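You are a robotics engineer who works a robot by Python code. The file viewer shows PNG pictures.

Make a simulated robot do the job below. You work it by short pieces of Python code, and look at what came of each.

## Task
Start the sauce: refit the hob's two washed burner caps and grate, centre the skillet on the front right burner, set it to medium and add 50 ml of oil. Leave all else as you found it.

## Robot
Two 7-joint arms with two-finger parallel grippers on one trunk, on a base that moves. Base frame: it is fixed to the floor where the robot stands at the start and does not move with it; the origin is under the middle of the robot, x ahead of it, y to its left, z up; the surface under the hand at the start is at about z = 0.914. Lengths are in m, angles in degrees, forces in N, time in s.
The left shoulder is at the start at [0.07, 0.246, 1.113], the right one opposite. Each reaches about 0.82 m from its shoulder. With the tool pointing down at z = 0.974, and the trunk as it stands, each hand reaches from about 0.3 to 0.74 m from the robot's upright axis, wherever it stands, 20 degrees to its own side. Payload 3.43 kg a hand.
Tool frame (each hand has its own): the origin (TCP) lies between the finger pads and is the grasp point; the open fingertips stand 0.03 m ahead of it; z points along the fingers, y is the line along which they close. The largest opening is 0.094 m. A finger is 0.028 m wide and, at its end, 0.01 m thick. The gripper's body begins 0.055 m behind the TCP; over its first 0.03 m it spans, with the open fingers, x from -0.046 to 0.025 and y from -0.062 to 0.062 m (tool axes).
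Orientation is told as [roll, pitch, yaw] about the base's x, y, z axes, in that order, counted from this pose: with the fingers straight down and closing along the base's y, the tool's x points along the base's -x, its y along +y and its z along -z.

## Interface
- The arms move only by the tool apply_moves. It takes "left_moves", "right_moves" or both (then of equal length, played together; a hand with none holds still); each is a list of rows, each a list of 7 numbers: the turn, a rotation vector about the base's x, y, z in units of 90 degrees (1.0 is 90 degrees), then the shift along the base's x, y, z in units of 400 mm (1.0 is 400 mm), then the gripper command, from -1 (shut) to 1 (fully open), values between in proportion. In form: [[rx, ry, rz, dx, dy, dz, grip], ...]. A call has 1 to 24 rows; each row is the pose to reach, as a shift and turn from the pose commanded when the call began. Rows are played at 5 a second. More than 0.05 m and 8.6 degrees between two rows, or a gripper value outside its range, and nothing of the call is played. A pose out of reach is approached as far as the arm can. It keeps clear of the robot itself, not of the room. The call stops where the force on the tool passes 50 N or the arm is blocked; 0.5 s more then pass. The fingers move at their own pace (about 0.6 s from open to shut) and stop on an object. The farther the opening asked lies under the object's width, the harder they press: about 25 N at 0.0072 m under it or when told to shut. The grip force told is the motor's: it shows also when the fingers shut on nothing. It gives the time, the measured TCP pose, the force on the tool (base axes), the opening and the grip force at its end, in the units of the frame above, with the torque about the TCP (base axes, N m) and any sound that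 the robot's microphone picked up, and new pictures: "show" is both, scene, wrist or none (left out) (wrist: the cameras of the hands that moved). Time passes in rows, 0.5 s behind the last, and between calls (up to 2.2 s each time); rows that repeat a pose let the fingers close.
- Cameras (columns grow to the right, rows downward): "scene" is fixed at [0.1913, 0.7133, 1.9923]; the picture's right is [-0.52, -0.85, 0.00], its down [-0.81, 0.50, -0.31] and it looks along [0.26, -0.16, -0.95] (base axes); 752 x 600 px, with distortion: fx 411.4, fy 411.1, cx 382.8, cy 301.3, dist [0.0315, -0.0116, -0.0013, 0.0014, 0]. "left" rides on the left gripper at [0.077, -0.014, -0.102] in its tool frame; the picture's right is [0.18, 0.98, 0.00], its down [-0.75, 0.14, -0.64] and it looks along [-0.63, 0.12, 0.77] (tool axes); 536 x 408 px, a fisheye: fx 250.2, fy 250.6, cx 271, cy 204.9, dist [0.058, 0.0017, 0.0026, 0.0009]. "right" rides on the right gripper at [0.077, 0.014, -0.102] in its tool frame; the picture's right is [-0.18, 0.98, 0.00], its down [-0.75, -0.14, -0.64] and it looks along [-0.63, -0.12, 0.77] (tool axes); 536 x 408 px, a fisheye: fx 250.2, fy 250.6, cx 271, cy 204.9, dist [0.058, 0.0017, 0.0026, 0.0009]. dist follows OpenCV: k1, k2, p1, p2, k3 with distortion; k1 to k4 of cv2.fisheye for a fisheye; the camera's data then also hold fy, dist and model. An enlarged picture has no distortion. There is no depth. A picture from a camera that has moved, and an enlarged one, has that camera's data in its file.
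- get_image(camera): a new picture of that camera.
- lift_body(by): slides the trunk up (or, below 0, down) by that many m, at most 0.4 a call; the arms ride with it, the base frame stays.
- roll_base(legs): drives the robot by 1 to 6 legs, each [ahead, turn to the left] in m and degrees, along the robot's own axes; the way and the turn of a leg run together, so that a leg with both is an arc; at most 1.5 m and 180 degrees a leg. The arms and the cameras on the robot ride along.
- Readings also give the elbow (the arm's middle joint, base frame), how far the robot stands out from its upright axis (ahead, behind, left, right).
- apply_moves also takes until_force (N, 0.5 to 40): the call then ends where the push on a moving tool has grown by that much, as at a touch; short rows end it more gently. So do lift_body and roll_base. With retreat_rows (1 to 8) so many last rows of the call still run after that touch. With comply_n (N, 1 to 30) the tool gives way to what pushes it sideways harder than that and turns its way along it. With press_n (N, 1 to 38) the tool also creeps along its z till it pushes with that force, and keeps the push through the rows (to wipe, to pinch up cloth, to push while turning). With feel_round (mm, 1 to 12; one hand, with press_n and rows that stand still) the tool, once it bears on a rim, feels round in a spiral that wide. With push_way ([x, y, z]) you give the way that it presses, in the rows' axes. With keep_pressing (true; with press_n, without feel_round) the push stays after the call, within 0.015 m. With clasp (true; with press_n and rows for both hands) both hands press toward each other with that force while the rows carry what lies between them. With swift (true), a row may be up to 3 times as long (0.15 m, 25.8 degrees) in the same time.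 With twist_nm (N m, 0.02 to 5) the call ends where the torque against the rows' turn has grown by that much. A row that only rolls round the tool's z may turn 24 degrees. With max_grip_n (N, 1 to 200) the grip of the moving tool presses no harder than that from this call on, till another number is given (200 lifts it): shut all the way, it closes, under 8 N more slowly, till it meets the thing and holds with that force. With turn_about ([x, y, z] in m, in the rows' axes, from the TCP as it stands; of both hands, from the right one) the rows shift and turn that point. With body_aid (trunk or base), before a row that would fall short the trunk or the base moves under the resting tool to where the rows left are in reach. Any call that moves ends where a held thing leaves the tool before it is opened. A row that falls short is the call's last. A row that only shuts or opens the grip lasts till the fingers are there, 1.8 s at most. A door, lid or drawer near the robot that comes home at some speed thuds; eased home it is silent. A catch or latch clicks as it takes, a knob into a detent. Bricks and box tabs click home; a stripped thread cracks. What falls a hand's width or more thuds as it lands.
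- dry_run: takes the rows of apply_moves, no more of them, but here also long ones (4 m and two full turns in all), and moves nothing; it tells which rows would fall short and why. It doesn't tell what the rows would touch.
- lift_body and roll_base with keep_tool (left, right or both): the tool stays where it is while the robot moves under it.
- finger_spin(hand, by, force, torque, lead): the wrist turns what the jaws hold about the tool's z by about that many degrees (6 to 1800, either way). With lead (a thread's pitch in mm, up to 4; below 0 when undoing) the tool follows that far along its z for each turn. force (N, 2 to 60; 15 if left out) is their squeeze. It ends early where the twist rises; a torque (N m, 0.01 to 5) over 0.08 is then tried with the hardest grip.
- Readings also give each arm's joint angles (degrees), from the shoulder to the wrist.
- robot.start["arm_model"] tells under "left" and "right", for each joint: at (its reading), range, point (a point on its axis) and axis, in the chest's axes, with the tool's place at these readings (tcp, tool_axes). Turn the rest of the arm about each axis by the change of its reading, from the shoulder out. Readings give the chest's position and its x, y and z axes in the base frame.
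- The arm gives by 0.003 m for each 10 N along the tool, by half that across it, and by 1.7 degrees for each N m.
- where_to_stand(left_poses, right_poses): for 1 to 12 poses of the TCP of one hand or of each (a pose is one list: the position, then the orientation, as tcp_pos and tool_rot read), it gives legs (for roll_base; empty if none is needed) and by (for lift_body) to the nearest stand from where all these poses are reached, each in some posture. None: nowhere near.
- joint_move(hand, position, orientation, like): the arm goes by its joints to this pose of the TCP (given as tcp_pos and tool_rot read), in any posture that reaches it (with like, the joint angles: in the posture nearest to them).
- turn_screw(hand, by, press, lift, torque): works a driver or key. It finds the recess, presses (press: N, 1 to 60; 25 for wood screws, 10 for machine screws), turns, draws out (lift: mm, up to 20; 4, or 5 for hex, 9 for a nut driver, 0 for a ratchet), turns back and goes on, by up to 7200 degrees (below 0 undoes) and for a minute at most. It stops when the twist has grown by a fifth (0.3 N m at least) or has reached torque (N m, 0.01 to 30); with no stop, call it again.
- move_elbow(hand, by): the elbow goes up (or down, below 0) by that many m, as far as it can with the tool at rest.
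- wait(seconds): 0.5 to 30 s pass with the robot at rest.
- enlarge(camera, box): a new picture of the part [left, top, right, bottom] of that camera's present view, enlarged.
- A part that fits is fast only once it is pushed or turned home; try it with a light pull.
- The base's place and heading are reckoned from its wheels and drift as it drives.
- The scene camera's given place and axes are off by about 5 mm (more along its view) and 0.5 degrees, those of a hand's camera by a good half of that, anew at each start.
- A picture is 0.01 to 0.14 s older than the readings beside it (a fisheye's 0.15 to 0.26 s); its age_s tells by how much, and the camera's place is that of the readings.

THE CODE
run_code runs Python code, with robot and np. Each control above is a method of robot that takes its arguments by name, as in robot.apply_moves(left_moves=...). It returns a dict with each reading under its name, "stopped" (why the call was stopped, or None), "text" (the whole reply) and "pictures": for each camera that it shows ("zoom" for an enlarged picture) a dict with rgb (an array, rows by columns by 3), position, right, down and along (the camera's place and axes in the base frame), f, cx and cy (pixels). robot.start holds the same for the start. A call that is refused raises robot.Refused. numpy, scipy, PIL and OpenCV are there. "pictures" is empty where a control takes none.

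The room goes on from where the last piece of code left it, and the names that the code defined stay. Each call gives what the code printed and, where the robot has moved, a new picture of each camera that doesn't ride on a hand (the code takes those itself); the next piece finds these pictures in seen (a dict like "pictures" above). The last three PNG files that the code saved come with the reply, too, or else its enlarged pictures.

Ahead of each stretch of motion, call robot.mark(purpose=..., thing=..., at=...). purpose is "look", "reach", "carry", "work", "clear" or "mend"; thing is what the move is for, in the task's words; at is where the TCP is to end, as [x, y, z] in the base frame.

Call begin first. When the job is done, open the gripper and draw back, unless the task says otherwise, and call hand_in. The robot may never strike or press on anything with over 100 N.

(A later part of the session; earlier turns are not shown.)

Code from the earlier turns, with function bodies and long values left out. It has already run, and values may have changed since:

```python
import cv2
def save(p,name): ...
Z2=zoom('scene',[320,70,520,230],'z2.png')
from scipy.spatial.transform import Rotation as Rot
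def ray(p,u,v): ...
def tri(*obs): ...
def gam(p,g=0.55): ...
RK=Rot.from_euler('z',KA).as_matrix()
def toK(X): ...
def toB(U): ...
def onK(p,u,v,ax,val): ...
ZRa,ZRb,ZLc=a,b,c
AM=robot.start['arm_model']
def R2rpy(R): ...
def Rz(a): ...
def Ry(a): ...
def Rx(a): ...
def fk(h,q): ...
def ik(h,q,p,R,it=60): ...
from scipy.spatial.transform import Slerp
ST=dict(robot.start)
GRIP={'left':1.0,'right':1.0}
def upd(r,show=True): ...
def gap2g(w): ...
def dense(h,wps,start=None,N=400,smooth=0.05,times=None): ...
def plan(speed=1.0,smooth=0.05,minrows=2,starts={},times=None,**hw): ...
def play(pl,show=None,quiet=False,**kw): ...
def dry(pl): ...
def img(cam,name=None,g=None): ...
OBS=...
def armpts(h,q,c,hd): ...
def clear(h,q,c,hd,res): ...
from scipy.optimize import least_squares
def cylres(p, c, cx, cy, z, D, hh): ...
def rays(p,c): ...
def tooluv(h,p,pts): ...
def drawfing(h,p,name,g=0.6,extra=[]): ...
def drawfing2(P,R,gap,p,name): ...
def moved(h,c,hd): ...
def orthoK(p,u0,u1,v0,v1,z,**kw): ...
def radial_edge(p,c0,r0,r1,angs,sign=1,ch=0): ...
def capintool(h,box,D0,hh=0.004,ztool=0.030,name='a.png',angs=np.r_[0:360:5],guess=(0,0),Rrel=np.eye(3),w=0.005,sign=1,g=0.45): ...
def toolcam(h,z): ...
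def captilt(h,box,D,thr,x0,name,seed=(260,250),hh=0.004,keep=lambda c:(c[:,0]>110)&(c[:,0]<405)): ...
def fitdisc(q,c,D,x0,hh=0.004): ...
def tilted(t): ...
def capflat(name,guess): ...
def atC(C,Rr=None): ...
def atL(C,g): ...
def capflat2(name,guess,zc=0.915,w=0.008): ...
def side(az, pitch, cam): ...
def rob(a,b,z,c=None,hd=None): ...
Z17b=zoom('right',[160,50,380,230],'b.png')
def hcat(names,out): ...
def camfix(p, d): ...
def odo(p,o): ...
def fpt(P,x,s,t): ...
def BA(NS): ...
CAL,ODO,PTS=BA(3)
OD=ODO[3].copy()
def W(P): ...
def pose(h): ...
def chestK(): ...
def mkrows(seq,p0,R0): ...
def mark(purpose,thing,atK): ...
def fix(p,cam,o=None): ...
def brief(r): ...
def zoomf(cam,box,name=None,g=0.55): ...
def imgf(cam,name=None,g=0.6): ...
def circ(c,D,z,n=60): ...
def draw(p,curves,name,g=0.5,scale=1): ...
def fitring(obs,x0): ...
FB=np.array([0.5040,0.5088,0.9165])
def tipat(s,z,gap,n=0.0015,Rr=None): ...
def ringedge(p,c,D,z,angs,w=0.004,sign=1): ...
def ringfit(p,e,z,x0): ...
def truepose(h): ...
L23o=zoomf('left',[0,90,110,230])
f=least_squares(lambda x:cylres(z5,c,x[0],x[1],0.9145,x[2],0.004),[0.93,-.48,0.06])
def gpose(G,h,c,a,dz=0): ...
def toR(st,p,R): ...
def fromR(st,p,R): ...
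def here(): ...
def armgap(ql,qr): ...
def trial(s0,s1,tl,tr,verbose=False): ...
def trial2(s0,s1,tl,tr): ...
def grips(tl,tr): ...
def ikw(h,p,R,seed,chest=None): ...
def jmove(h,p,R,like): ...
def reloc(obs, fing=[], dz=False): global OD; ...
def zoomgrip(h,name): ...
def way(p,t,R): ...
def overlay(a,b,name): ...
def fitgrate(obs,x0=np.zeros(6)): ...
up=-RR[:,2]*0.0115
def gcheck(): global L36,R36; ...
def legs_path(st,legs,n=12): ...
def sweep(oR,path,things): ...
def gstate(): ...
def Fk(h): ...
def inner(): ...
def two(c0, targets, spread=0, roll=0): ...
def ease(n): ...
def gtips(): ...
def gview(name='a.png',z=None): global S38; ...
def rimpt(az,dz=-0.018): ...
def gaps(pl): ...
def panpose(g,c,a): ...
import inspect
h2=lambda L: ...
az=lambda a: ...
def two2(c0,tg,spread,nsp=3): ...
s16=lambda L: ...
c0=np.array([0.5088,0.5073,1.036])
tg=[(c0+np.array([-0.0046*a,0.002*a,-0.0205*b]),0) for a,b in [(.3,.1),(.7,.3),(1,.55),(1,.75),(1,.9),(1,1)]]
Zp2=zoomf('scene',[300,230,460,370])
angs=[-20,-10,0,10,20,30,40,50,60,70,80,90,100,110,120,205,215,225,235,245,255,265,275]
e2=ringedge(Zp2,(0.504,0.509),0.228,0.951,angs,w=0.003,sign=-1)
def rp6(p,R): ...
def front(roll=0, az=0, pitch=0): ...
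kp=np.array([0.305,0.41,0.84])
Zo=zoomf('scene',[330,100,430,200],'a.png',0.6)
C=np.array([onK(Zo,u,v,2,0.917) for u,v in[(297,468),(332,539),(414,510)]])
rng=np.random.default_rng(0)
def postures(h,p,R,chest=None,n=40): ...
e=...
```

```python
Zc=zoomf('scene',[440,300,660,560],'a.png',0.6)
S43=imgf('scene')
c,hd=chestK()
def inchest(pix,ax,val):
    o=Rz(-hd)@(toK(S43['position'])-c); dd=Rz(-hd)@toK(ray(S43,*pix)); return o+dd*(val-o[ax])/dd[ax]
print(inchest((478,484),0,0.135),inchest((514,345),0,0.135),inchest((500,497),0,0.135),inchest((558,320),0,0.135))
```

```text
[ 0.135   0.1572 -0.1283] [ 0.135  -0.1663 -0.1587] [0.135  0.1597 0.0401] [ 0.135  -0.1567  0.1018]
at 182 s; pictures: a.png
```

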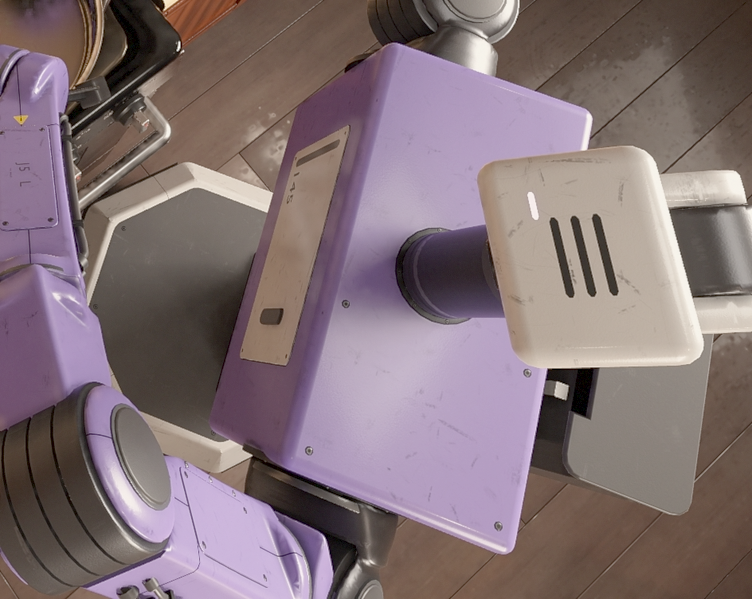

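```python
OBS.update({'knobs':[(0.318,0.36),(0.38,1.0),(0.81,0.87)],'ovenh':[(0.275,0.36),(0.35,1.05),(0.72,0.75)],'pan':[(0.41,0.60),(0.415,0.605),(0.9,1.017)],'pan2':[(0.378,0.632),(0.46,0.56),(0.9,1.017)],'pan3':[(0.455,0.555),(0.383,0.637),(0.9,1.017)],'panh':[(0.39,0.45),(0.19,0.30),(1.02,1.06)],'panh2':[(0.42,0.48),(0.29,0.39),(0.99,1.04)],'gpot':[(0.64,0.74),(0.17,0.27),(0.9,0.98)]})
def chestclear(h,q):
    b=np.array([(-0.06,0.135),(-0.16,0.16),(-0.15,0.08)]); b2=np.array([(-0.22,-0.05),(-0.09,0.09),(-1,0.3)])
    return min((round(float(np.linalg.norm(np.maximum(0,np.maximum(bb[:,0]-p,p-bb[:,1])))-r),3),nm) for p,r,nm in armpts(h,q,np.zeros(3),0) if nm!='upper' for bb in(b,b2))
def sim2(h,seq,every=3,q=None,chest=None):
    c,hd=chest or chestK(); q=np.array(ST[h+'_joint angles'] if q is None else q,float); Rc=Rz(hd)
    for i,(p,R,g) in enumerate(seq):
        q,e=ik(h,q,Rc.T@(p-c),Rc.T@R); res={k:v for k,v in clear(h,q,c,hd,{}).items() if v[0]<0.04}; cc=chestclear(h,q)
        if every and(i%every==0 or i==len(seq)-1 or e>2e-3): print(i,np.round(p,3),np.round(q),'err %.3f'%e,'elb',np.round(Rc@fk(h,q)[2][3]+c,2),'chest',cc,res)
    return q
pL,RL=pose('left'); pR,RR=pose('right')
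g1=gap2g(0.04)
BC=np.array([0.852,0.257,1.035]); RB_=front(0,-15,15)
upL=pL-0.06*RL[:,2]; upR=pR-0.06*RR[:,2]
wl=[(np.array([0.31,0.60,1.04]),front(100,-10,68),g1),(np.array([0.265,0.58,0.92]),front(55,-25,30),g1),(np.array([0.25,0.49,0.85]),front(18,-12,5),g1),(np.array([0.25,0.41,0.84]),front(0),g1)]
GRIP['left']=GRIP['right']=g1
pl=plan(left=wl,starts={'left':(upL,RL)},speed=0.9)
print(len(pl['left'])); sim2('left',pl['left'],2)
wr=[(BC-0.10*RB_[:,2],RB_,1)]
pr=plan(right=wr,starts={'right':(upR,RR)},speed=0.9)
q=sim2('right',pr['right'],2); sim2('right',[(BC,RB_,1)],q=q)
GRIP['left']=GRIP['right']=-1
dry({'left':[(upL,RL,g1)]+pl['left']}); dry({'right':[(upR,RR,g1)]+pr['right']})
```

```text
22
0 [0.385 0.579 1.06 ] [146.   4.  52. 110. -29. -61. 115.] err 0.000 elb [0.11 0.72 1.41] chest (0.136, 'elbow') {'pan2': (0.032, 'finger'), 'pan': (0.032, 'finger')}
2 [0.339 0.591 1.047] [155.  12.  47. 128. -41. -40. 123.] err 0.000 elb [0.06 0.74 1.43] chest (0.109, 'fore') {'pan': (0.036, 'finger'), 'pan2': (0.029, 'finger')}
4 [0.306 0.596 1.023] [164.   9.  37. 142. -57. -11. 133.] err 0.000 elb [0.03 0.71 1.46] chest (0.069, 'fore') {'pan2': (0.032, 'finger')}
5 [0.298 0.594 1.007] [168.  -1.  32. 144. -64.   8. 137.] err 0.007 elb [0.05 0.66 1.46] chest (0.056, 'fore') {'pan2': (0.029, 'finger')}
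6 [0.291 0.592 0.99 ] [168. -13.  28. 144. -65.  27. 136.] err 0.019 elb [0.08 0.61 1.45] chest (0.051, 'fore') {'pan2': (0.026, 'finger')}
7 [0.285 0.589 0.973] [164. -23.  24. 144. -63.  46. 130.] err 0.029 elb [0.11 0.58 1.43] chest (0.049, 'fore') {'pan2': (0.028, 'finger')}
8 [0.279 0.586 0.957] [153. -23.  20. 144. -58.  60. 116.] err 0.034 elb [0.15 0.6  1.4 ] chest (0.064, 'elbow') {'pan2': (0.034, 'finger')}
9 [0.273 0.583 0.94 ] [140. -23.  16. 144. -57.  77. 102.] err 0.032 elb [0.19 0.63 1.37] chest (0.069, 'fore') {}
10 [0.267 0.577 0.925] [130. -23.  14. 144. -58.  93.  91.] err 0.025 elb [0.21 0.65 1.33] chest (0.048, 'fore') {}
11 [0.264 0.568 0.912] [122. -23.  15. 144. -59. 104.  85.] err 0.014 elb [0.23 0.65 1.3 ] chest (0.032, 'fore') {}
12 [0.261 0.556 0.901] [117. -23.  16. 144. -60. 113.  81.] err 0.002 elb [0.24 0.66 1.28] chest (0.018, 'fore') {}
14 [0.257 0.53  0.881] [103. -23.  17. 138. -68. 130.  74.] err 0.000 elb [0.25 0.67 1.21] chest (0.021, 'fore') {}
16 [0.253 0.503 0.861] [ 89. -23.  18. 129. -81. 148.  65.] err 0.000 elb [0.25 0.67 1.15] chest (0.034, 'fore') {'knobs': (0.037, 'finger')}
18 [0.25  0.465 0.848] [ 75. -21.  22. 120. -96. 162.  53.] err 0.000 elb [0.23 0.67 1.09] chest (0.046, 'fore') {}
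20 [0.25  0.42  0.841] [  60.  -17.   30.  109. -107.  164.   47.] err 0.000 elb [0.2  0.67 1.03] chest (0.041, 'fore') {}
21 [0.25 0.41 0.84] [  57.  -16.   31.  107. -109.  164.   47.] err 0.000 elb [0.2  0.66 1.01] chest (0.033, 'fore') {}
0 [0.563 0.398 1.06 ] [103.  71.  87. 121.  58. 107.  18.] err 0.000 elb [0.46 0.05 1.21] chest (0.242, 'fore') {'pan': (0.03, 'finger'), 'pan3': (0.03, 'finger'), 'pan2': (0.034, 'finger')}
2 [0.595 0.379 1.06 ] [103.  75.  86. 124.  47. 103.  25.] err 0.000 elb [0.45 0.03 1.2 ] chest (0.237, 'fore') {'pan3': (0.032, 'finger'), 'pan': (0.027, 'finger')}
4 [0.631 0.358 1.061] [102.  78.  84. 126.  34. 100.  33.] err 0.000 elb [0.44 0.02 1.2 ] chest (0.235, 'fore') {'pan': (0.029, 'finger')}
6 [0.666 0.337 1.061] [100.  80.  82. 126.  19.  97.  43.] err 0.000 elb [0.43 0.01 1.19] chest (0.238, 'fore') {}
8 [0.701 0.316 1.061] [ 98.  80.  79. 124.   3.  96.  53.] err 0.000 elb [0.43 0.01 1.19] chest (0.247, 'fore') {}
10 [0.737 0.295 1.061] [ 95.  78.  76. 119. -12.  98.  63.] err 0.000 elb [0.44 0.02 1.18] chest (0.262, 'fore') {}
12 [0.759 0.282 1.061] [ 93.  76.  74. 115. -21. 100.  70.] err 0.000 elb [0.45 0.03 1.18] chest (0.275, 'fore') {}
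0 [0.852 0.257 1.035] [ 89.  69.  75.  92. -14.  79.  78.] err 0.000 elb [0.47 0.06 1.17] chest (0.293, 'elbow') {'gpot': (0.029, 'hand'), 'oil': (0.0, 'finger')}
23 rows: left hand would fall short: row 7, 8, 9, 10, 11, 12, 13, 14, 15, 16, 17, 18, 19, 20, 21, 22, 23 (row 7: joint 4 at its end (1 is at the shoulder); short by 0.007 m and 3.0 degrees; another posture of the arm reaches the last pose; with body_aid the robot looks for a place from which the rows are in reach)
14 rows: every row is in reach
at 182 s; pictures: scene
```

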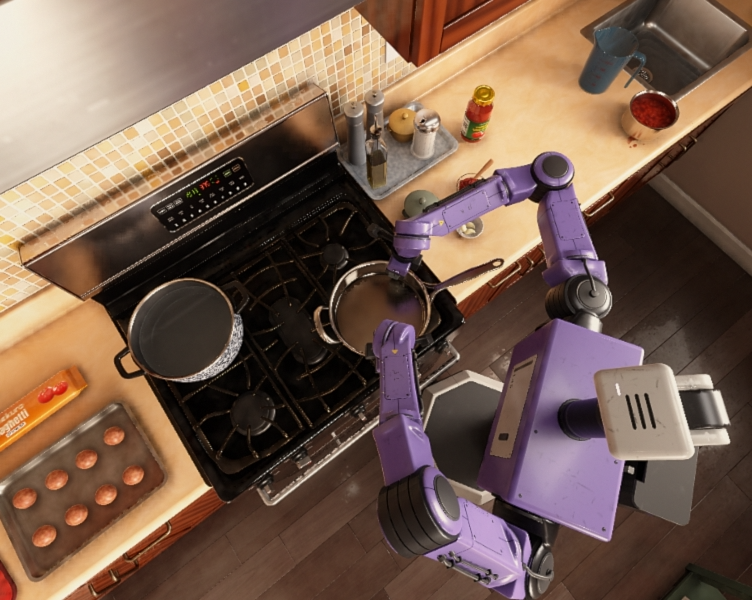

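```python
def jpath(h,qa,qb,chest=None,n=16,pr=False):
    c,hd=chest or chestK(); m=(1,); P=[]
    for t in np.linspace(0,1,n):
        q=qa+t*(qb-qa); res=clear(h,q,c,hd,{}); res['chest']=chestclear(h,q); k=min(res,key=lambda k:res[k][0]); f=fk(h,q); P.append(Rz(hd)@f[0]+c)
        if 0<t<1: m=min(m,(res[k][0],k,res[k][1],round(t,2)))
        if pr: print(round(t,2),np.round(P[-1],3),np.round(Rz(hd)@f[1][:,2],2),k,res[k])
    P=np.array(P); d=P[-1]-P[0]; d/=np.linalg.norm(d); off=np.linalg.norm((P-P[0])-np.outer((P-P[0])@d,d),axis=1).max()
    return m,round(off,3),round(P[:,2].min()-min(P[0,2],P[-1,2]),3),round(np.linalg.norm(np.diff(P,axis=0),axis=1).sum(),2)
pk=np.array([0.25,0.41,0.84])
c,hd=chestK()
qa,_=ikw('left',upL,RL,ST['left_joint angles'])
for back in(0,0.1):
    ch=(c-back*az(hd),hd); print('back',back)
    for q,e in postures('left',pk,front(0),ch,60): print(np.round(q),np.round(e,2),jpath('left',qa,q,ch))
```

```text
p.float64(0.56))
[  57.  -16.   32.  107. -141. -163.   15.] [0.19 0.66 1.01] ((-0.052, 'knobs', 'hand', np.float64(0.6)), np.float64(0.206), np.float64(-0.032), np.float64(0.56))
[  53.  -11.   35.  107. -158. -152.   -0.] [0.18 0.68 1.  ] ((-0.055, 'knobs', 'hand', np.float64(0.6)), np.float64(0.207), np.float64(-0.04), np.float64(0.57))
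[  52.   -9.   36.  107. -164. -148.   -5.] [0.17 0.69 0.99] ((-0.055, 'knobs', 'hand', np.float64(0.6)), np.float64(0.207), np.float64(-0.042), np.float64(0.57))
[  52.   -9.   36.  107. -164. -148.   -5.] [0.17 0.69 0.99] ((-0.055, 'knobs', 'hand', np.float64(0.6)), np.float64(0.207), np.float64(-0.042), np.float64(0.57))
[-56.  -0. 138. 107. 163.  33. 145.] [-0.22  0.5   1.  ] ((-0.022, 'chest', 'fore', np.float64(0.93)), np.float64(0.299), np.float64(0.0), np.float64(0.86))
[-56.  -0. 138. 107. 164.  33. 145.] [-0.22  0.5   1.  ] ((-0.022, 'chest', 'fore', np.float64(0.93)), np.float64(0.298), np.float64(0.0), np.float64(0.86))
[-56.  -0. 138. 107. 164.  33. 145.] [-0.22  0.5   1.  ] ((-0.022, 'chest', 'fore', np.float64(0.93)), np.float64(0.298), np.float64(0.0), np.float64(0.86))
[-56.  -0. 138. 107. 164.  33. 145.] [-0.22  0.5   1.  ] ((-0.022, 'chest', 'fore', np.float64(0.93)), np.float64(0.298), np.float64(0.0), np.float64(0.86))
[-55.   1. 137. 107.   2. -32. -20.] [-0.22  0.5   1.  ] ((-0.02, 'chest', 'fore', np.float64(0.93)), np.float64(0.29), np.float64(0.0), np.float64(0.89))
[  41.    4.   46.  107.  164. -126.  -31.] [0.11 0.72 0.95] ((-0.019, 'pan2', 'fore', np.float64(0.4)), np.float64(0.168), np.float64(0.0), np.float64(0.58))
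[  36.    8.   50.  107.  155. -119.  -37.] [0.09 0.73 0.94] ((-0.019, 'pan2', 'fore', np.float64(0.4)), np.float64(0.167), np.float64(0.0), np.float64(0.58))
[ -46.    9.  128.  107. -164.   35.  119.] [-0.22  0.55  0.97] ((-0.033, 'pan2', 'hand', np.float64(0.2)), np.float64(0.227), np.float64(0.0), np.float64(0.67))
[  31.   12.   55.  107.  146. -111.  -43.] [0.06 0.73 0.93] ((-0.019, 'pan2', 'hand', np.float64(0.4)), np.float64(0.167), np.float64(0.0), np.float64(0.57))
[  30.   13.   56.  107. -107.  109.   65.] [0.05 0.73 0.93] ((-0.055, 'pan2', 'hand', np.float64(0.27)), np.float64(0.132), np.float64(0.0), np.float64(0.43))
[  27.   15.   59.  107.  139. -105.  -48.] [0.04 0.73 0.92] ((-0.019, 'pan2', 'hand', np.float64(0.4)), np.float64(0.167), np.float64(0.0), np.float64(0.57))
[ -37.   15.  121.  107. -147.   40.  104.] [-0.2   0.59  0.95] ((-0.033, 'pan2', 'hand', np.float64(0.2)), np.float64(0.204), np.float64(0.0), np.float64(0.59))
[  24.   16.   62.  107. -108.  102.   67.] [0.02 0.73 0.92] ((-0.055, 'pan2', 'hand', np.float64(0.27)), np.float64(0.132), np.float64(0.0), np.float64(0.43))
[-29.  19. 112. 107.  70. -48. -61.] [-0.18  0.63  0.93] ((-0.015, 'chest', 'finger', np.float64(0.47)), np.float64(0.221), np.float64(0.0), np.float64(0.69))
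[ -26.   20.  110.  107. -132.   50.   92.] [-0.17  0.63  0.93] ((-0.044, 'pan2', 'hand', np.float64(0.27)), np.float64(0.179), np.float64(0.0), np.float64(0.52))
[  1.  23.  84. 107. 107. -76. -62.] [-0.08  0.71  0.91] ((-0.017, 'pan2', 'fore', np.float64(0.4)), np.float64(0.18), np.float64(0.0), np.float64(0.59))
[  -4.   23.   88.  107. -118.   71.   78.] [-0.1   0.7   0.91] ((-0.055, 'pan2', 'hand', np.float64(0.27)), np.float64(0.146), np.float64(0.0), np.float64(0.46))
back 0.1
[  77.  -23.   27.  106. -137. -145.   19.] [0.15 0.6  1.1 ] ((-0.015, 'knobs', 'finger', np.float64(0.8)), np.float64(0.182), np.float64(-0.003), np.float64(0.48))
[  77.  -23.   27.  106. -137. -144.   19.] [0.15 0.6  1.1 ] ((-0.015, 'knobs', 'finger', np.float64(0.8)), np.float64(0.182), np.float64(-0.003), np.float64(0.48))
[  77.  -23.   27.  106. -137. -144.   19.] [0.15 0.6  1.1 ] ((-0.015, 'knobs', 'finger', np.float64(0.8)), np.float64(0.182), np.float64(-0.003), np.float64(0.48))
[ 77. -23.  28. 106. -72. 144.  85.] [0.15 0.6  1.1 ] ((-0.004, 'pan', 'finger', np.float64(0.27)), np.float64(0.123), np.float64(0.0), np.float64(0.38))
[ 73. -17.  31. 106. -76. 141.  81.] [0.14 0.63 1.08] ((-0.005, 'pan2', 'finger', np.float64(0.13)), np.float64(0.124), np.float64(0.0), np.float64(0.38))
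[  71.  -13.   33.  106. -154. -138.    5.] [0.14 0.64 1.07] ((-0.015, 'knobs', 'finger', np.float64(0.73)), np.float64(0.182), np.float64(-0.009), np.float64(0.48))
[ 71. -13.  33. 106. -79. 137.  80.] [0.14 0.64 1.07] ((-0.005, 'pan2', 'finger', np.float64(0.13)), np.float64(0.124), np.float64(0.0), np.float64(0.38))
[-48. -13. 147. 106. -36. -24.  13.] [-0.25  0.41  0.98] ((-0.016, 'chest', 'elbow', np.float64(0.93)), np.float64(0.359), np.float64(0.0), np.float64(1.05))
[-45.  -9. 144. 106. 147.  21. 171.] [-0.25  0.43  0.97] ((-0.004, 'chest', 'finger', np.float64(0.2)), np.float64(0.352), np.float64(0.0), np.float64(1.02))
[  67.   -8.   36.  106. -164. -133.   -4.] [0.12 0.66 1.05] ((-0.015, 'knobs', 'finger', np.float64(0.73)), np.float64(0.181), np.float64(-0.012), np.float64(0.48))
[-43.  -5. 142. 106.  -8. -19. -11.] [-0.25  0.45  0.96] ((0.004, 'chest', 'cam', np.float64(0.4)), np.float64(0.337), np.float64(0.0), np.float64(0.98))
[-43.  -5. 142. 106. 163.  19. 159.] [-0.25  0.45  0.96] ((0.001, 'chest', 'finger', np.float64(0.2)), np.float64(0.339), np.float64(0.0), np.float64(0.97))
[-42.  -5. 142. 106. 164.  19. 158.] [-0.25  0.45  0.96] ((0.002, 'chest', 'finger', np.float64(0.2)), np.float64(0.339), np.float64(0.0), np.float64(0.97))
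[-42.  -5. 142. 106. 164.  19. 158.] [-0.25  0.45  0.96] ((0.002, 'chest', 'finger', np.float64(0.2)), np.float64(0.338), np.float64(0.0), np.float64(0.97))
[-42.  -5. 142. 106. 164.  19. 158.] [-0.25  0.45  0.96] ((0.002, 'chest', 'finger', np.float64(0.2)), np.float64(0.338), np.float64(0.0), np.float64(0.97))
[-42.  -5. 142. 106. 164.  19. 158.] [-0.25  0.45  0.96] ((0.002, 'chest', 'finger', np.float64(0.2)), np.float64(0.338), np.float64(0.0), np.float64(0.97))
[-42.  -5. 142. 106. 164.  19. 158.] [-0.25  0.45  0.96] ((0.002, 'chest', 'finger', np.float64(0.2)), np.float64(0.338), np.float64(0.0), np.float64(0.97))
[-42.  -5. 142. 106. 164.  19. 158.] [-0.25  0.45  0.96] ((0.002, 'chest', 'finger', np.float64(0.2)), np.float64(0.338), np.float64(0.0), np.float64(0.97))
[  52.    8.   50.  106.  164. -112.  -31.] [0.05 0.71 0.99] ((0.023, 'chest', 'finger', np.float64(0.47)), np.float64(0.195), np.float64(0.0), np.float64(0.6))
[  50.   10.   52.  106.  160. -109.  -34.] [0.04 0.71 0.98] ((0.023, 'chest', 'finger', np.float64(0.47)), np.float64(0.195), np.float64(0.0), np.float64(0.6))
[  47.   12.   55.  106.  155. -105.  -38.] [0.03 0.72 0.97] ((0.023, 'chest', 'finger', np.float64(0.47)), np.float64(0.195), np.float64(0.0), np.float64(0.6))
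[ 41.  16.  61. 106. 147. -98. -44.] [-0.    0.72  0.96] ((0.024, 'chest', 'finger', np.float64(0.47)), np.float64(0.196), np.float64(0.0), np.float64(0.6))
[ 41.  16.  61. 106. 147. -98. -44.] [-0.    0.72  0.96] ((0.024, 'chest', 'finger', np.float64(0.47)), np.float64(0.196), np.float64(0.0), np.float64(0.6))
[ 36.  18.  66. 106. -94.  93.  77.] [-0.02  0.72  0.95] ((0.001, 'stove', 'finger', np.float64(0.8)), np.float64(0.128), np.float64(0.0), np.float64(0.38))
[ 16.  23.  85. 106. 120. -73. -61.] [-0.1   0.69  0.92] ((0.02, 'chest', 'finger', np.float64(0.47)), np.float64(0.212), np.float64(0.0), np.float64(0.63))
[   7.   23.   94.  106. -103.   63.   81.] [-0.14  0.67  0.91] ((0.013, 'knobs', 'finger', np.float64(0.93)), np.float64(0.163), np.float64(0.0), np.float64(0.44))
[  14.   23.   87.  106. -101.   70.   80.] [-0.11  0.69  0.91] ((0.012, 'stove', 'finger', np.float64(0.8)), np.float64(0.151), np.float64(0.0), np.float64(0.42))
[  13.   23.   89.  106. -101.   69.   80.] [-0.12  0.69  0.91] ((0.013, 'pan2', 'finger', np.float64(0.07)), np.float64(0.153), np.float64(0.0), np.float64(0.42))
[ 10.  23.  91. 106. 114. -66. -63.] [-0.13  0.68  0.91] ((0.018, 'chest', 'finger', np.float64(0.47)), np.float64(0.22), np.float64(0.0), np.float64(0.65))
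at 182 s; pictures: none, as the robot has not moved
```

```python
import time
OB=np.array([OBS[k] for k in('stove','knobs','ovenh','counter','panh','panh2','pot')])
CB=np.array([[(-0.06,0.135),(-0.16,0.16),(-0.15,0.08)],[(-0.22,-0.05),(-0.09,0.09),(-1,0.3)]])
def boxd(P,B): return np.linalg.norm(np.maximum(0,np.maximum(B[None,:,:,0]-P[:,None],P[:,None]-B[None,:,:,1])),axis=2).min(1)
def qclear(h,q,c,hd):
    A=armpts(h,q,np.zeros(3),0); Pc=np.array([a[0] for a in A]); r=np.array([a[1] for a in A]); P=Pc@Rz(hd).T+c
    d1=(boxd(P,OB)-r).min(); d2=(boxd(Pc[7:],CB)-r[7:]).min()
    d3=(np.hypot(np.maximum(0,np.linalg.norm(P[:,:2]-FB[:2],axis=1)-0.127),np.maximum(0,P[:,2]-1.017))-r).min()
    return min(d1,d2,d3),P[-2:].mean(0)
def evalp(qs,ch,n=10):
    D=[];P=[]
    for a,b in zip(qs[:-1],qs[1:]):
        for t in np.linspace(0,1,n+1)[1:]:
            d,p=qclear('left',a+t*(b-a),*ch); D.append(d);P.append(p)
    return min(D[:-1]),np.linalg.norm(np.diff(P,axis=0),axis=1).sum(),D[-1]
t0=time.time(); best={}
for nm,ch,q0 in(('b0',(c,hd),qa),('lift',(c+[0,0,.07],hd),np.array(ST['left_joint angles']))):
    fin=[]
    for seed in([30,13,56,107,-107,109,65],[10,20,75,107,-112,87,72],[-4,23,88,107,-118,71,78],[-20,21,104,107,-128,55,88],[27,15,59,107,139,-105,-48],[1,23,84,107,107,-76,-62]):
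        q,e=ikw('left',pk,front(0),seed,ch); fin.append(q)
    out=[]
    for V in [(u,v,z) for u in(0.27,0.33) for v in(0.6,0.68) for z in(0.98,1.07)]:
        qv,e=ikw('left',np.array(V),RL,q0,ch)
        if e>1e-3: continue
        for qf in fin:
            m,L,dl=evalp([q0,qv,qf],ch,8); m2,_,_=evalp([qv,qf],ch,10); out.append((round(m2,3),round(m,3),round(L,2),round(dl,3),V,np.round(qv).tolist(),np.round(qf).tolist()))
    out.sort(reverse=True); print(nm)
    for o in out[:7]: print(*o)
print(time.time()-t0)
```

```text
b0
0.01 0.001 0.63 0.014 (0.27, 0.6, 1.07) [160.0, 18.0, 52.0, 134.0, -29.0, -60.0, 118.0] [-21.0, 22.0, 105.0, 107.0, -128.0, 55.0, 87.0]
0.01 -0.004 0.77 0.033 (0.33, 0.68, 0.98) [144.0, 14.0, 36.0, 124.0, -48.0, -48.0, 109.0] [27.0, 15.0, 59.0, 107.0, 139.0, -105.0, -48.0]
0.009 0.005 0.67 0.033 (0.27, 0.68, 0.98) [151.0, 18.0, 33.0, 136.0, -53.0, -43.0, 113.0] [-4.0, 23.0, 89.0, 107.0, -118.0, 71.0, 78.0]
0.009 0.005 0.57 0.033 (0.27, 0.68, 0.98) [151.0, 18.0, 33.0, 136.0, -53.0, -43.0, 113.0] [30.0, 13.0, 56.0, 107.0, -107.0, 109.0, 65.0]
0.008 0.005 0.61 0.033 (0.27, 0.68, 0.98) [151.0, 18.0, 33.0, 136.0, -53.0, -43.0, 113.0] [11.0, 21.0, 75.0, 107.0, -112.0, 86.0, 72.0]
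0.008 -0.008 0.6 0.033 (0.27, 0.6, 0.98) [152.0, 5.0, 45.0, 136.0, -46.0, -40.0, 123.0] [11.0, 21.0, 75.0, 107.0, -112.0, 86.0, 72.0]
0.007 -0.008 0.54 0.033 (0.27, 0.6, 0.98) [152.0, 5.0, 45.0, 136.0, -46.0, -40.0, 123.0] [30.0, 13.0, 56.0, 107.0, -107.0, 109.0, 65.0]
lift
0.036 0.041 0.75 0.033 (0.27, 0.68, 1.07) [154.0, 20.0, 34.0, 136.0, -48.0, -47.0, 111.0] [23.0, 12.0, 58.0, 91.0, 135.0, -103.0, -38.0]
0.034 0.038 0.74 0.033 (0.33, 0.68, 1.07) [146.0, 16.0, 38.0, 124.0, -44.0, -51.0, 108.0] [1.0, 19.0, 84.0, 91.0, 102.0, -78.0, -49.0]
0.034 -0.015 0.77 0.033 (0.33, 0.6, 0.98) [139.0, -8.0, 38.0, 121.0, -53.0, -33.0, 122.0] [23.0, 12.0, 58.0, 91.0, 135.0, -103.0, -38.0]
0.032 0.002 0.87 0.033 (0.27, 0.68, 0.98) [144.0, 2.0, 26.0, 134.0, -67.0, -24.0, 120.0] [23.0, 12.0, 58.0, 91.0, 135.0, -103.0, -38.0]
0.031 0.036 0.71 0.033 (0.33, 0.68, 1.07) [146.0, 16.0, 38.0, 124.0, -44.0, -51.0, 108.0] [23.0, 12.0, 58.0, 91.0, 135.0, -103.0, -38.0]
0.03 0.03 0.79 0.033 (0.27, 0.68, 1.07) [154.0, 20.0, 34.0, 136.0, -48.0, -47.0, 111.0] [1.0, 19.0, 84.0, 91.0, 102.0, -78.0, -49.0]
0.03 -0.004 0.8 0.033 (0.33, 0.68, 0.98) [137.0, 4.0, 30.0, 121.0, -58.0, -34.0, 113.0] [23.0, 12.0, 58.0, 91.0, 135.0, -103.0, -38.0]
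1.3471360206604004
at 182 s; pictures: none, as the robot has not moved
```

```python
pL,RL=pose('left'); pR,RR=pose('right')
mark('clear','skillet',pR+[0,0,.07])
dz=lambda z:np.array([0,0,z])
r=play({'left':[(pL+dz(-.0008),RL,-1),(pL+dz(-.001),RL,g1),(pL+dz(-.001),RL,g1)],'right':[(pR+dz(-.0012),RR,-1),(pR+dz(-.0015),RR,g1),(pR+dz(-.0015),RR,g1)]})
assert min(ST['left_finger_gap'],ST['right_finger_gap'])>0.03 and not r['stopped']
r=upd(robot.lift_body(by=0.07))
Zp3=zoomf('scene',[300,230,460,370])
e=ringedge(Zp3,(0.505,0.51),0.253,1.016,[-40,-30,-20,-10,0,10,20,30,40,50,100,110,120,205,215,225,275,285],w=0.004,sign=-1)
print(ringfit(Zp3,e,1.016,[.5,.5,.25]))
BC=np.array([0.852,0.257,1.005]); RB_=front(0,-15,20)
pr=plan(right=[(np.array([0.68,0.33,1.075]),Slerp([0,1],Rot.from_matrix([pose('right')[1],RB_]))(0.6).as_matrix(),0.5),(BC-0.11*RB_[:,2],RB_,0.8)],left=[(np.array([0.29,0.68,1.075]),RL,g1)],speed=0.9)
q=sim2('right',pr['right'],3); sim2('right',[(BC,RB_,1)],q=q); sim2('left',pr['left'],3); dry(pr)
```

```text
t 183.2 stopped None ["left joints allow a turn about the tool's z of: [340.0, -80.0]", "right joints allow a turn about the tool's z of: [160.0, -190.0]"]
  left K [0.4016 0.5815 1.0009] rot [-1.9, -7.2, 62.1] F [0.0, 0.2, 0.2] M [0.01, 0.0, -0.03] gap 0.0404 0.0 q [138.  -2.  49. 105. -33. -58. 113.] elb [0.15 0.71 1.39]
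  right K [0.5601 0.4102 1.0006] rot [-3.0, 7.9, -141.2] F [0.0, 0.5, -0.2] M [0.01, -0.02, 0.0] gap 0.0397 0.1 q [ 96.  69.  85. 119.  58.  98.  20.] elb [0.47 0.06 1.19]
  base [0.0299 0.3864 1.1815] 31.516099865683607
t 184.7 stopped None []
  left K [0.4024 0.5805 1.07  ] rot [-1.9, -7.2, 62.1] F [-0.1, -0.3, 0.3] M [-0.03, -0.02, -0.02] gap 0.0404 0.1 q [138.  -2.  49. 105. -33. -58. 113.] elb [0.15 0.71 1.45]
  right K [0.5616 0.4097 1.0696] rot [-3.0, 7.9, -141.2] F [0.6, 0.0, 0.1] M [-0.03, 0.02, 0.01] gap 0.0397 0.1 q [ 94.  69.  87. 119.  57.  99.  20.] elb [0.47 0.06 1.26]
  base [0.0304 0.386  1.2505] 31.516099865683607
(array([0.5057, 0.5108, 0.2528]), np.float64(0.0001446456788090078))
0 [0.569 0.405 1.07 ] [ 94.  70.  86. 120.  55.  98.  21.] err 0.000 elb [0.46 0.06 1.26] chest (0.247, 'fore') {}
3 [0.617 0.372 1.072] [ 94.  76.  85. 123.  38.  94.  33.] err 0.000 elb [0.45 0.03 1.25] chest (0.243, 'fore') {'pan': (0.037, 'finger')}
6 [0.669 0.338 1.074] [ 92.  79.  82. 124.  18.  91.  48.] err 0.000 elb [0.44 0.02 1.25] chest (0.246, 'fore') {}
9 [0.717 0.306 1.058] [ 87.  77.  77. 119.  -5.  92.  66.] err 0.000 elb [0.44 0.02 1.24] chest (0.259, 'fore') {}
12 [0.752 0.284 1.043] [ 83.  73.  74. 111. -22.  96.  79.] err 0.000 elb [0.45 0.04 1.23] chest (0.275, 'fore') {}
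0 [0.852 0.257 1.005] [ 78.  64.  76.  84. -13.  74.  88.] err 0.000 elb [0.47 0.08 1.21] chest (0.284, 'elbow') {'gpot': (0.009, 'hand'), 'oil': (-0.0, 'hand')}
0 [0.398 0.584 1.07 ] [139.  -1.  49. 106. -34. -57. 113.] err 0.000 elb [0.15 0.72 1.45] chest (0.134, 'elbow') {}
3 [0.371 0.609 1.071] [142.   4.  46. 114. -37. -54. 113.] err 0.000 elb [0.13 0.73 1.47] chest (0.136, 'elbow') {}
6 [0.341 0.635 1.073] [145.  10.  43. 121. -40. -52. 112.] err 0.000 elb [0.1  0.75 1.48] chest (0.135, 'elbow') {}
9 [0.312 0.661 1.074] [149.  16.  40. 128. -43. -51. 111.] err 0.000 elb [0.07 0.77 1.48] chest (0.126, 'cam') {}
12 [0.29  0.68  1.075] [152.  20.  36. 132. -45. -50. 110.] err 0.000 elb [0.05 0.78 1.49] chest (0.118, 'cam') {}
13 rows: every row is in reach
at 185 s; pictures: scene, 381_zoom.png
```

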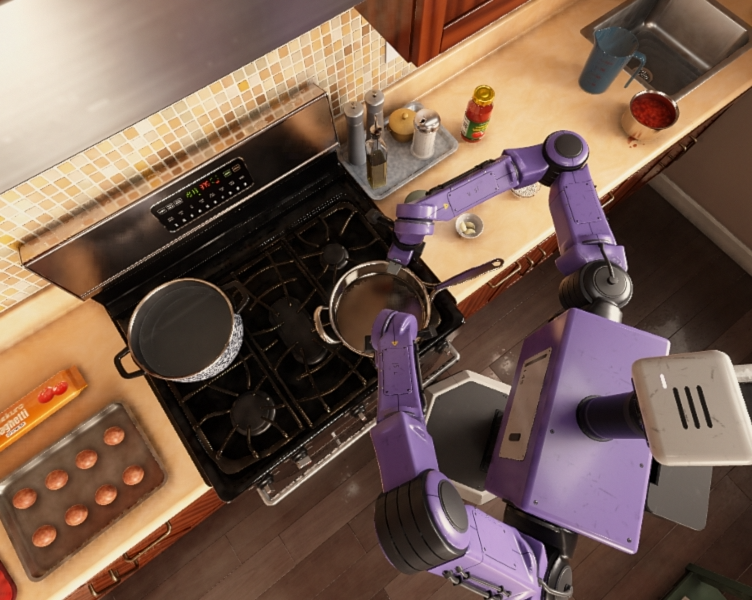

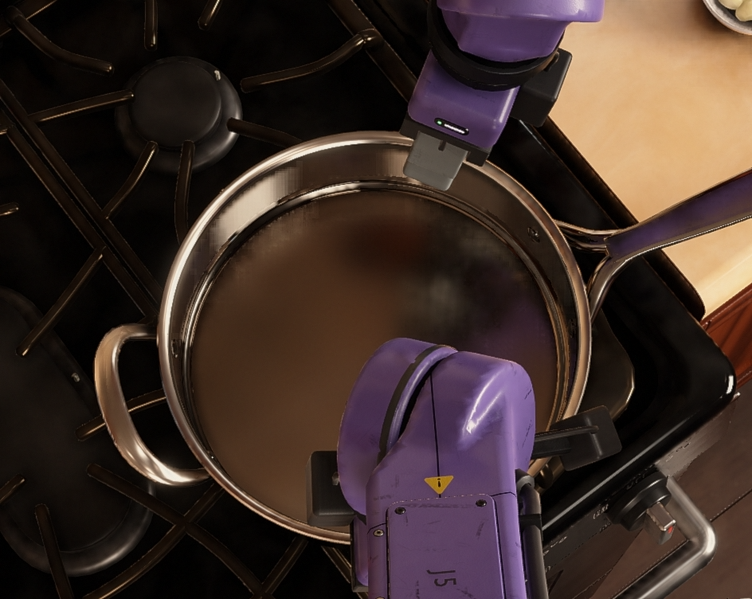

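```python
mark('reach','front right burner knob',np.array([0.305,0.41,0.84]))
r=play(pr)
ch=chestK(); qv=np.array(ST['left_joint angles'])
cands=[]
for seed in([23,12,58,91,135,-103,-38],[12,16,71,91,118,-90,-44],[1,19,84,91,102,-78,-49]):
    qf,e=ikw('left',pk,front(0),seed); m=evalp([qv,qf],ch,16); cands.append((m[0],qf)); print(np.round(qf),m,jpath('left',qv,qf))
m,qf=max(cands,key=lambda x:x[0])
if m>0.025:
    try: r=jmove('left',pk,front(0,0,0.5),qf)
    except robot.Refused as ex: print('refused',ex)
L44=imgf('left','a.png'); R44=imgf('right','b.png')
```

```text
t 187.9 stopped None ["left joints allow a turn about the tool's z of: [310.0, -120.0]", "right joints allow a turn about the tool's z of: [100.0, -360.0]"]
  left K [0.2893 0.6804 1.0757] rot [-2.5, -7.8, 62.6] F [0.1, -0.7, 0.3] M [0.0, -0.02, 0.0] gap 0.0404 0.0 q [152.  20.  36. 132. -46. -50. 110.] elb [0.05 0.78 1.49]
  right K [0.7502 0.2829 1.0438] rot [0.3, 69.8, 172.6] F [-0.1, 0.6, -0.1] M [0.02, 0.04, 0.0] gap 0.0834 0.1 q [ 84.  73.  73. 111. -22.  96.  79.] elb [0.45 0.04 1.23]
  base [0.03   0.3862 1.2507] 31.516099865683607
[  23.   12.   59.   92.  135. -103.  -38.] (np.float64(0.021227622012791866), np.float64(0.5582349091892954), np.float64(0.03304897088186388)) ((0.021, 'knobs', 'finger', np.float64(0.93)), np.float64(0.17), np.float64(0.0), np.float64(0.61))
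[ 12.  17.  71.  92. 118. -90. -45.] (np.float64(0.022450509222270987), np.float64(0.5692271229630453), np.float64(0.03303445324802624)) ((0.023, 'knobs', 'finger', np.float64(0.93)), np.float64(0.181), np.float64(0.0), np.float64(0.62))
[  1.  19.  84.  92. 103. -78. -49.] (np.float64(0.022917424635097015), np.float64(0.5906834631909788), np.float64(0.033035584393846525)) ((0.024, 'knobs', 'finger', np.float64(0.93)), np.float64(0.195), np.float64(0.0), np.float64(0.64))
at 188 s; pictures: scene, a.png, b.png
```

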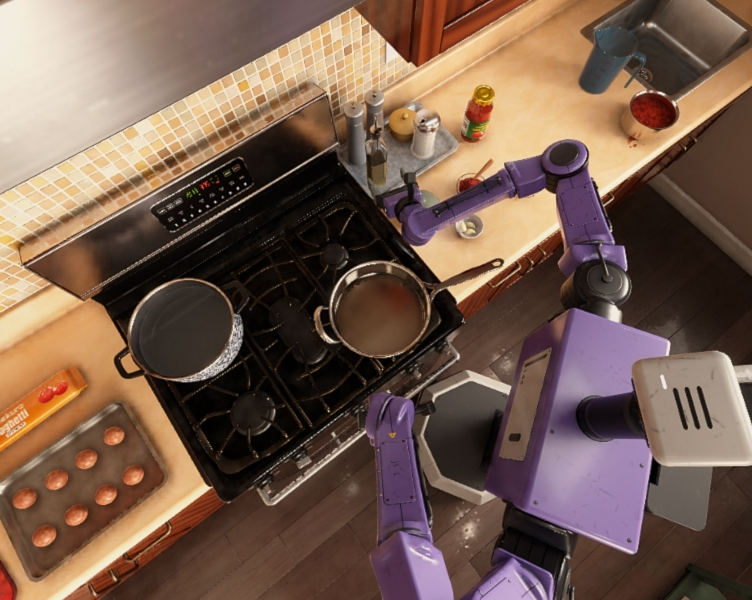

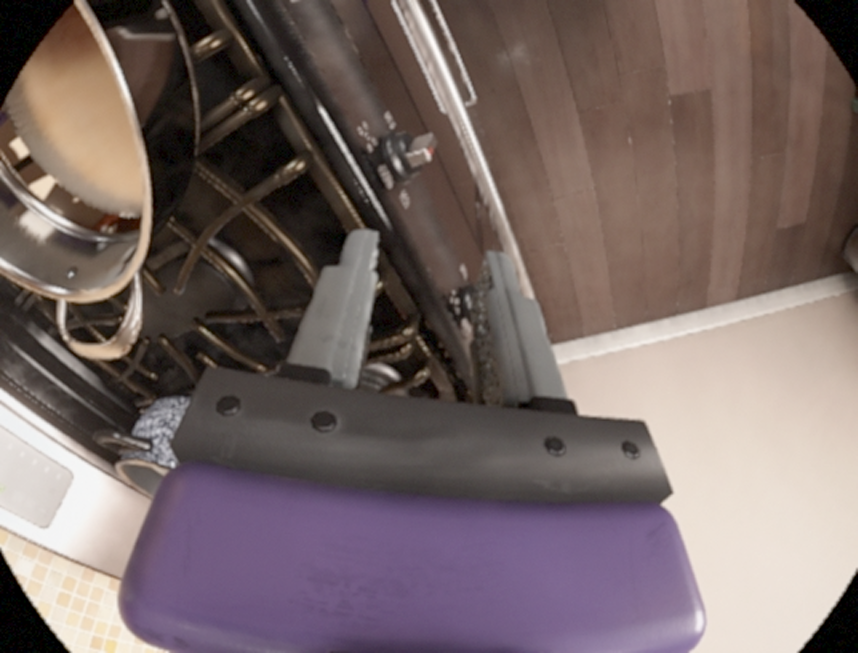

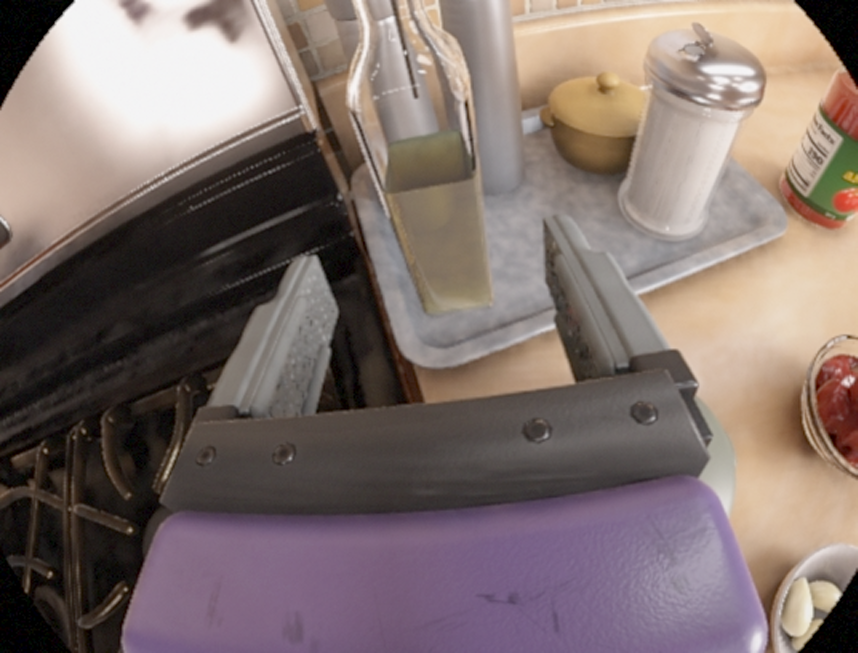

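```python
pk=np.array([0.23,0.41,0.84])
qf,e=ikw('left',pk,front(0),[20,14,62,92,130,-99,-40]); print(np.round(qf),e)
print(jpath('left',qv,qf,n=21,pr=True)); m=evalp([qv,qf],ch,24); print(m)
if m[0]>0.025:
    try: r=jmove('left',pk,front(0,0,0.5),qf)
    except robot.Refused as ex: print('refused',ex)
L45=imgf('left','a.png')
```

```text
[  18.   15.   61.   93.  129. -101.  -40.] 1.9219588575748767e-06
0.0 [0.29  0.681 1.074] [ 0.11  0.09 -0.99] chest (0.118, 'cam')
0.05 [0.271 0.658 1.048] [-0.04 -0.03 -1.  ] chest (0.108, 'cam')
0.1 [0.251 0.632 1.028] [-0.18 -0.15 -0.97] chest (0.099, 'cam')
0.15 [0.231 0.603 1.015] [-0.32 -0.28 -0.91] chest (0.091, 'cam')
0.2 [0.213 0.573 1.007] [-0.43 -0.41 -0.8 ] chest (0.086, 'cam')
0.25 [0.197 0.543 1.005] [-0.51 -0.54 -0.67] chest (0.082, 'cam')
0.3 [0.186 0.514 1.009] [-0.57 -0.65 -0.51] chest (0.081, 'cam')
0.35 [0.179 0.487 1.016] [-0.59 -0.74 -0.32] pan2 (0.07, 'hand')
0.4 [0.177 0.462 1.026] [-0.56 -0.82 -0.13] pan2 (0.06, 'hand')
0.45 [0.181 0.442 1.036] [-0.5  -0.86  0.07] chest (0.051, 'finger')
0.5 [0.189 0.425 1.046] [-0.4  -0.88  0.25] chest (0.048, 'finger')
0.55 [0.201 0.413 1.052] [-0.27 -0.87  0.41] chest (0.052, 'finger')
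0.6 [0.217 0.405 1.053] [-0.1  -0.83  0.54] chest (0.047, 'finger')
0.65 [0.234 0.401 1.049] [ 0.08 -0.77  0.63] chest (0.048, 'finger')
0.7 [0.25  0.4   1.037] [ 0.27 -0.68  0.68] chest (0.055, 'finger')
0.75 [0.264 0.402 1.018] [ 0.46 -0.58  0.67] pan2 (0.065, 'finger')
0.8 [0.273 0.405 0.992] [ 0.63 -0.46  0.62] pan2 (0.06, 'finger')
0.85 [0.276 0.408 0.96 ] [ 0.78 -0.34  0.52] stove (0.059, 'finger')
0.9 [0.27  0.411 0.922] [ 0.9  -0.22  0.37] knobs (0.042, 'finger')
0.95 [0.255 0.411 0.882] [ 0.97 -0.1   0.2 ] knobs (0.042, 'finger')
1.0 [0.23 0.41 0.84] [ 1. -0. -0.] chest (0.016, 'fore')
((0.042, 'knobs', 'finger', np.float64(0.9)), np.float64(0.168), np.float64(0.0), np.float64(0.6))
(np.float64(0.03699400759387325), np.float64(0.5713975312959554), np.float64(0.0159882395722828))
t 192.4 stopped None []
  left K [0.23   0.4095 0.8396] rot [8.8, 89.4, -164.0] F [0.1, 0.5, 0.1] M [0.03, 0.01, -0.01] gap 0.0404 0.0 q [  18.   15.   62.   93.  128. -100.  -41.] elb [-0.    0.72  0.97]
  right K [0.7503 0.2828 1.0436] rot [0.4, 69.8, 172.7] F [0.1, 0.5, -0.1] M [-0.01, -0.02, -0.01] gap 0.0834 0.2 q [ 84.  73.  73. 111. -22.  96.  79.] elb [0.46 0.04 1.23]
  base [0.03   0.3862 1.2506] 31.516099865683607
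at 192 s; pictures: scene, a.png
```

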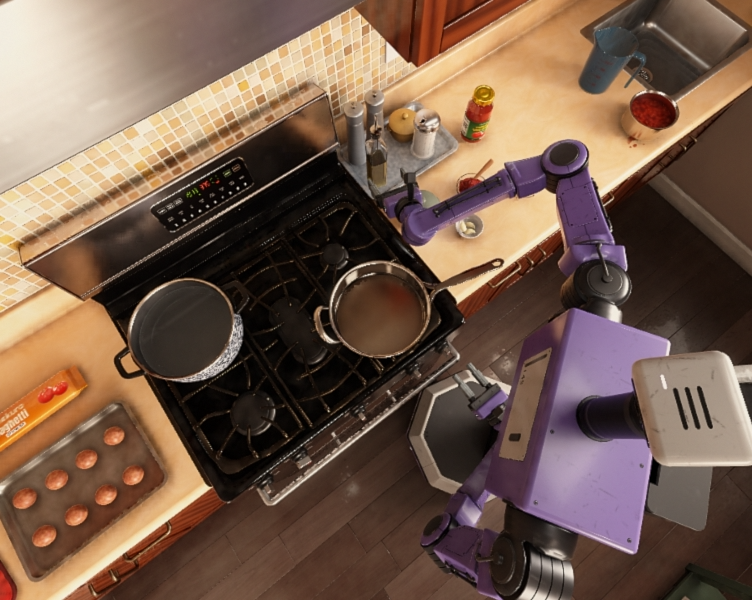

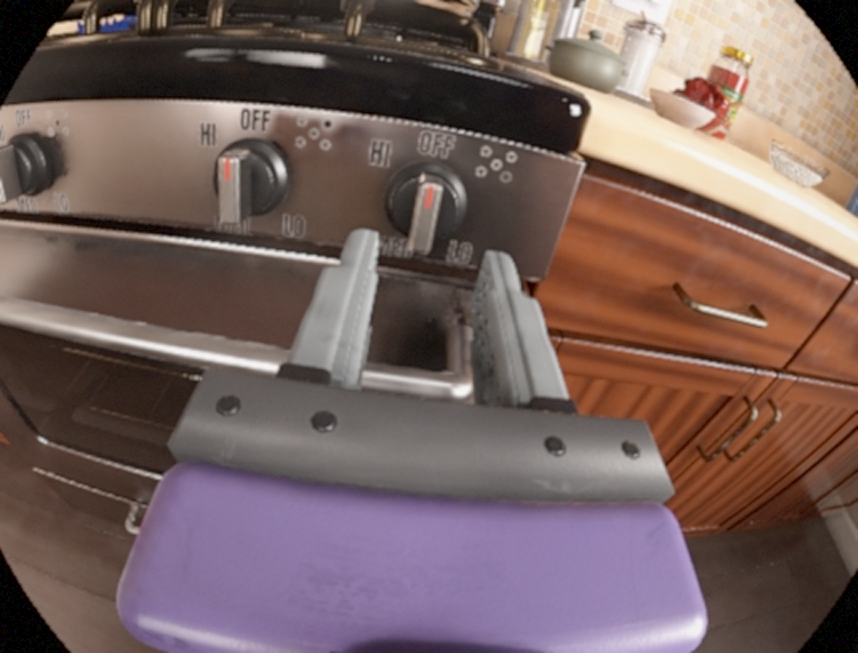

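```python
Zk1=zoomf('left',[210,70,340,175],'a.png',0.6)
Zk2=zoomf('left',[105,55,235,160],'b.png',0.6)
Zks=zoomf('scene',[400,315,480,385],'c.png',0.5)
```

```text
at 192 s; pictures: a.png, b.png, c.png
```

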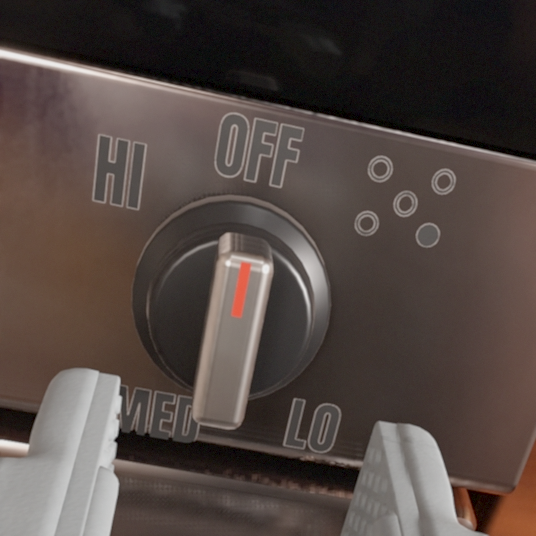

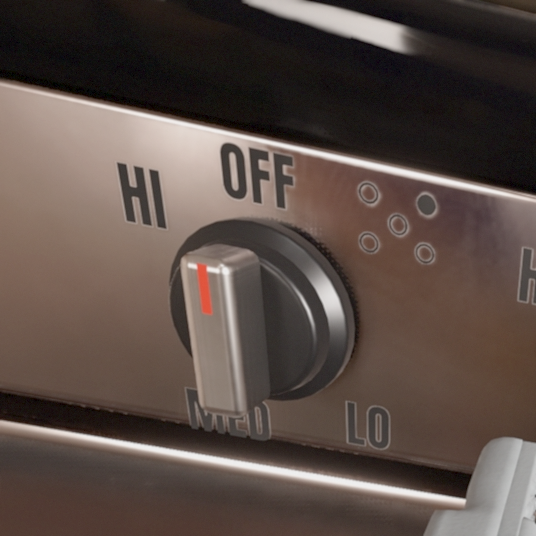

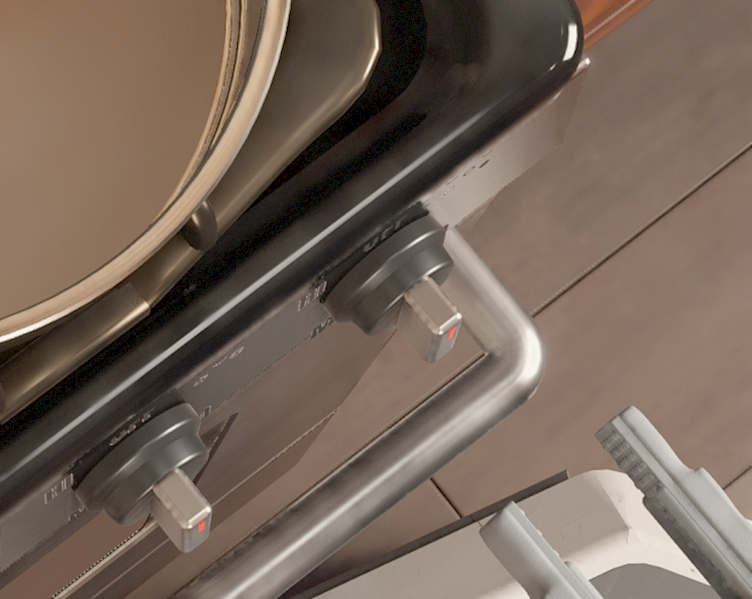

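```python
T={}
for nm,a,b in[('redtop',(245,264),(456,326)),('redbot',(237,316),(450,338)),('bladebot',(218,427),(437,358)),('OFF',(260,150),(385,236)),('HI',(119,172),(312,296)),('bladeroot',(245,235),(414,287)),('ic',(405,203),(465,178))]:
    T[nm]=toK(tri((Zk1,*a),(Zks,*b))); print(nm,T[nm])
for nm,a,b in[('red2',(202,264),(204,520)),('OFF2',(257,176),(132,427)),('HI2',(141,195),(59,489)),('LO2',(367,425),(205,412))]:
    T[nm]=toK(tri((Zk2,*a),(Zks,*b))); print(nm,T[nm])
up=0.357
lab={k:onK(Zk1,*v,0,up) for k,v in dict(OFF=(260,150),HI=(119,172),MED=(160,414),LO=(312,425)).items()}
sk=np.array([onK(Zk1,*v,0,up)[1:] for v in[(133,300),(150,240),(190,205),(238,194),(285,208),(320,248),(331,298),(318,350),(280,389),(150,360)]])
f=least_squares(lambda x:np.linalg.norm(sk-x[:2],axis=1)-x[2],[.41,.84,.025]); print('skirt',f.x,f.fun)
for k,v in lab.items(): d=v[1:]-f.x[:2]; print(k,v,np.degrees(np.arctan2(d[0],d[1])),np.linalg.norm(d))
Lp=np.array([v[1:] for v in lab.values()]); f2=least_squares(lambda x:np.linalg.norm(Lp-x[:2],axis=1)-x[2],[.41,.84,.035]); print(f2.x,f2.fun)
ub=T['redtop'][0]
print([onK(Zk1,*v,0,ub) for v in[(245,260),(218,429),(207,340),(259,345)]])
```

```text
Traceback (most recent call last):
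  File "code122", line 3, in <module>
    T[nm]=toK(tri((Zk1,*a),(Zks,*b))); print(nm,T[nm])
          ~~~^^^^^^^^^^^^^^^^^^^^^^^^
  File "code8", line 4, in toK
    def toK(X): return np.array(X)@RK
                       ~~~~~~~~^^^
ValueError: setting an array element with a sequence. The requested array has an inhomogeneous shape after 1 dimensions. The detected shape was (2,) + inhomogeneous part.
at 192 s; pictures: none, as the robot has not moved
```

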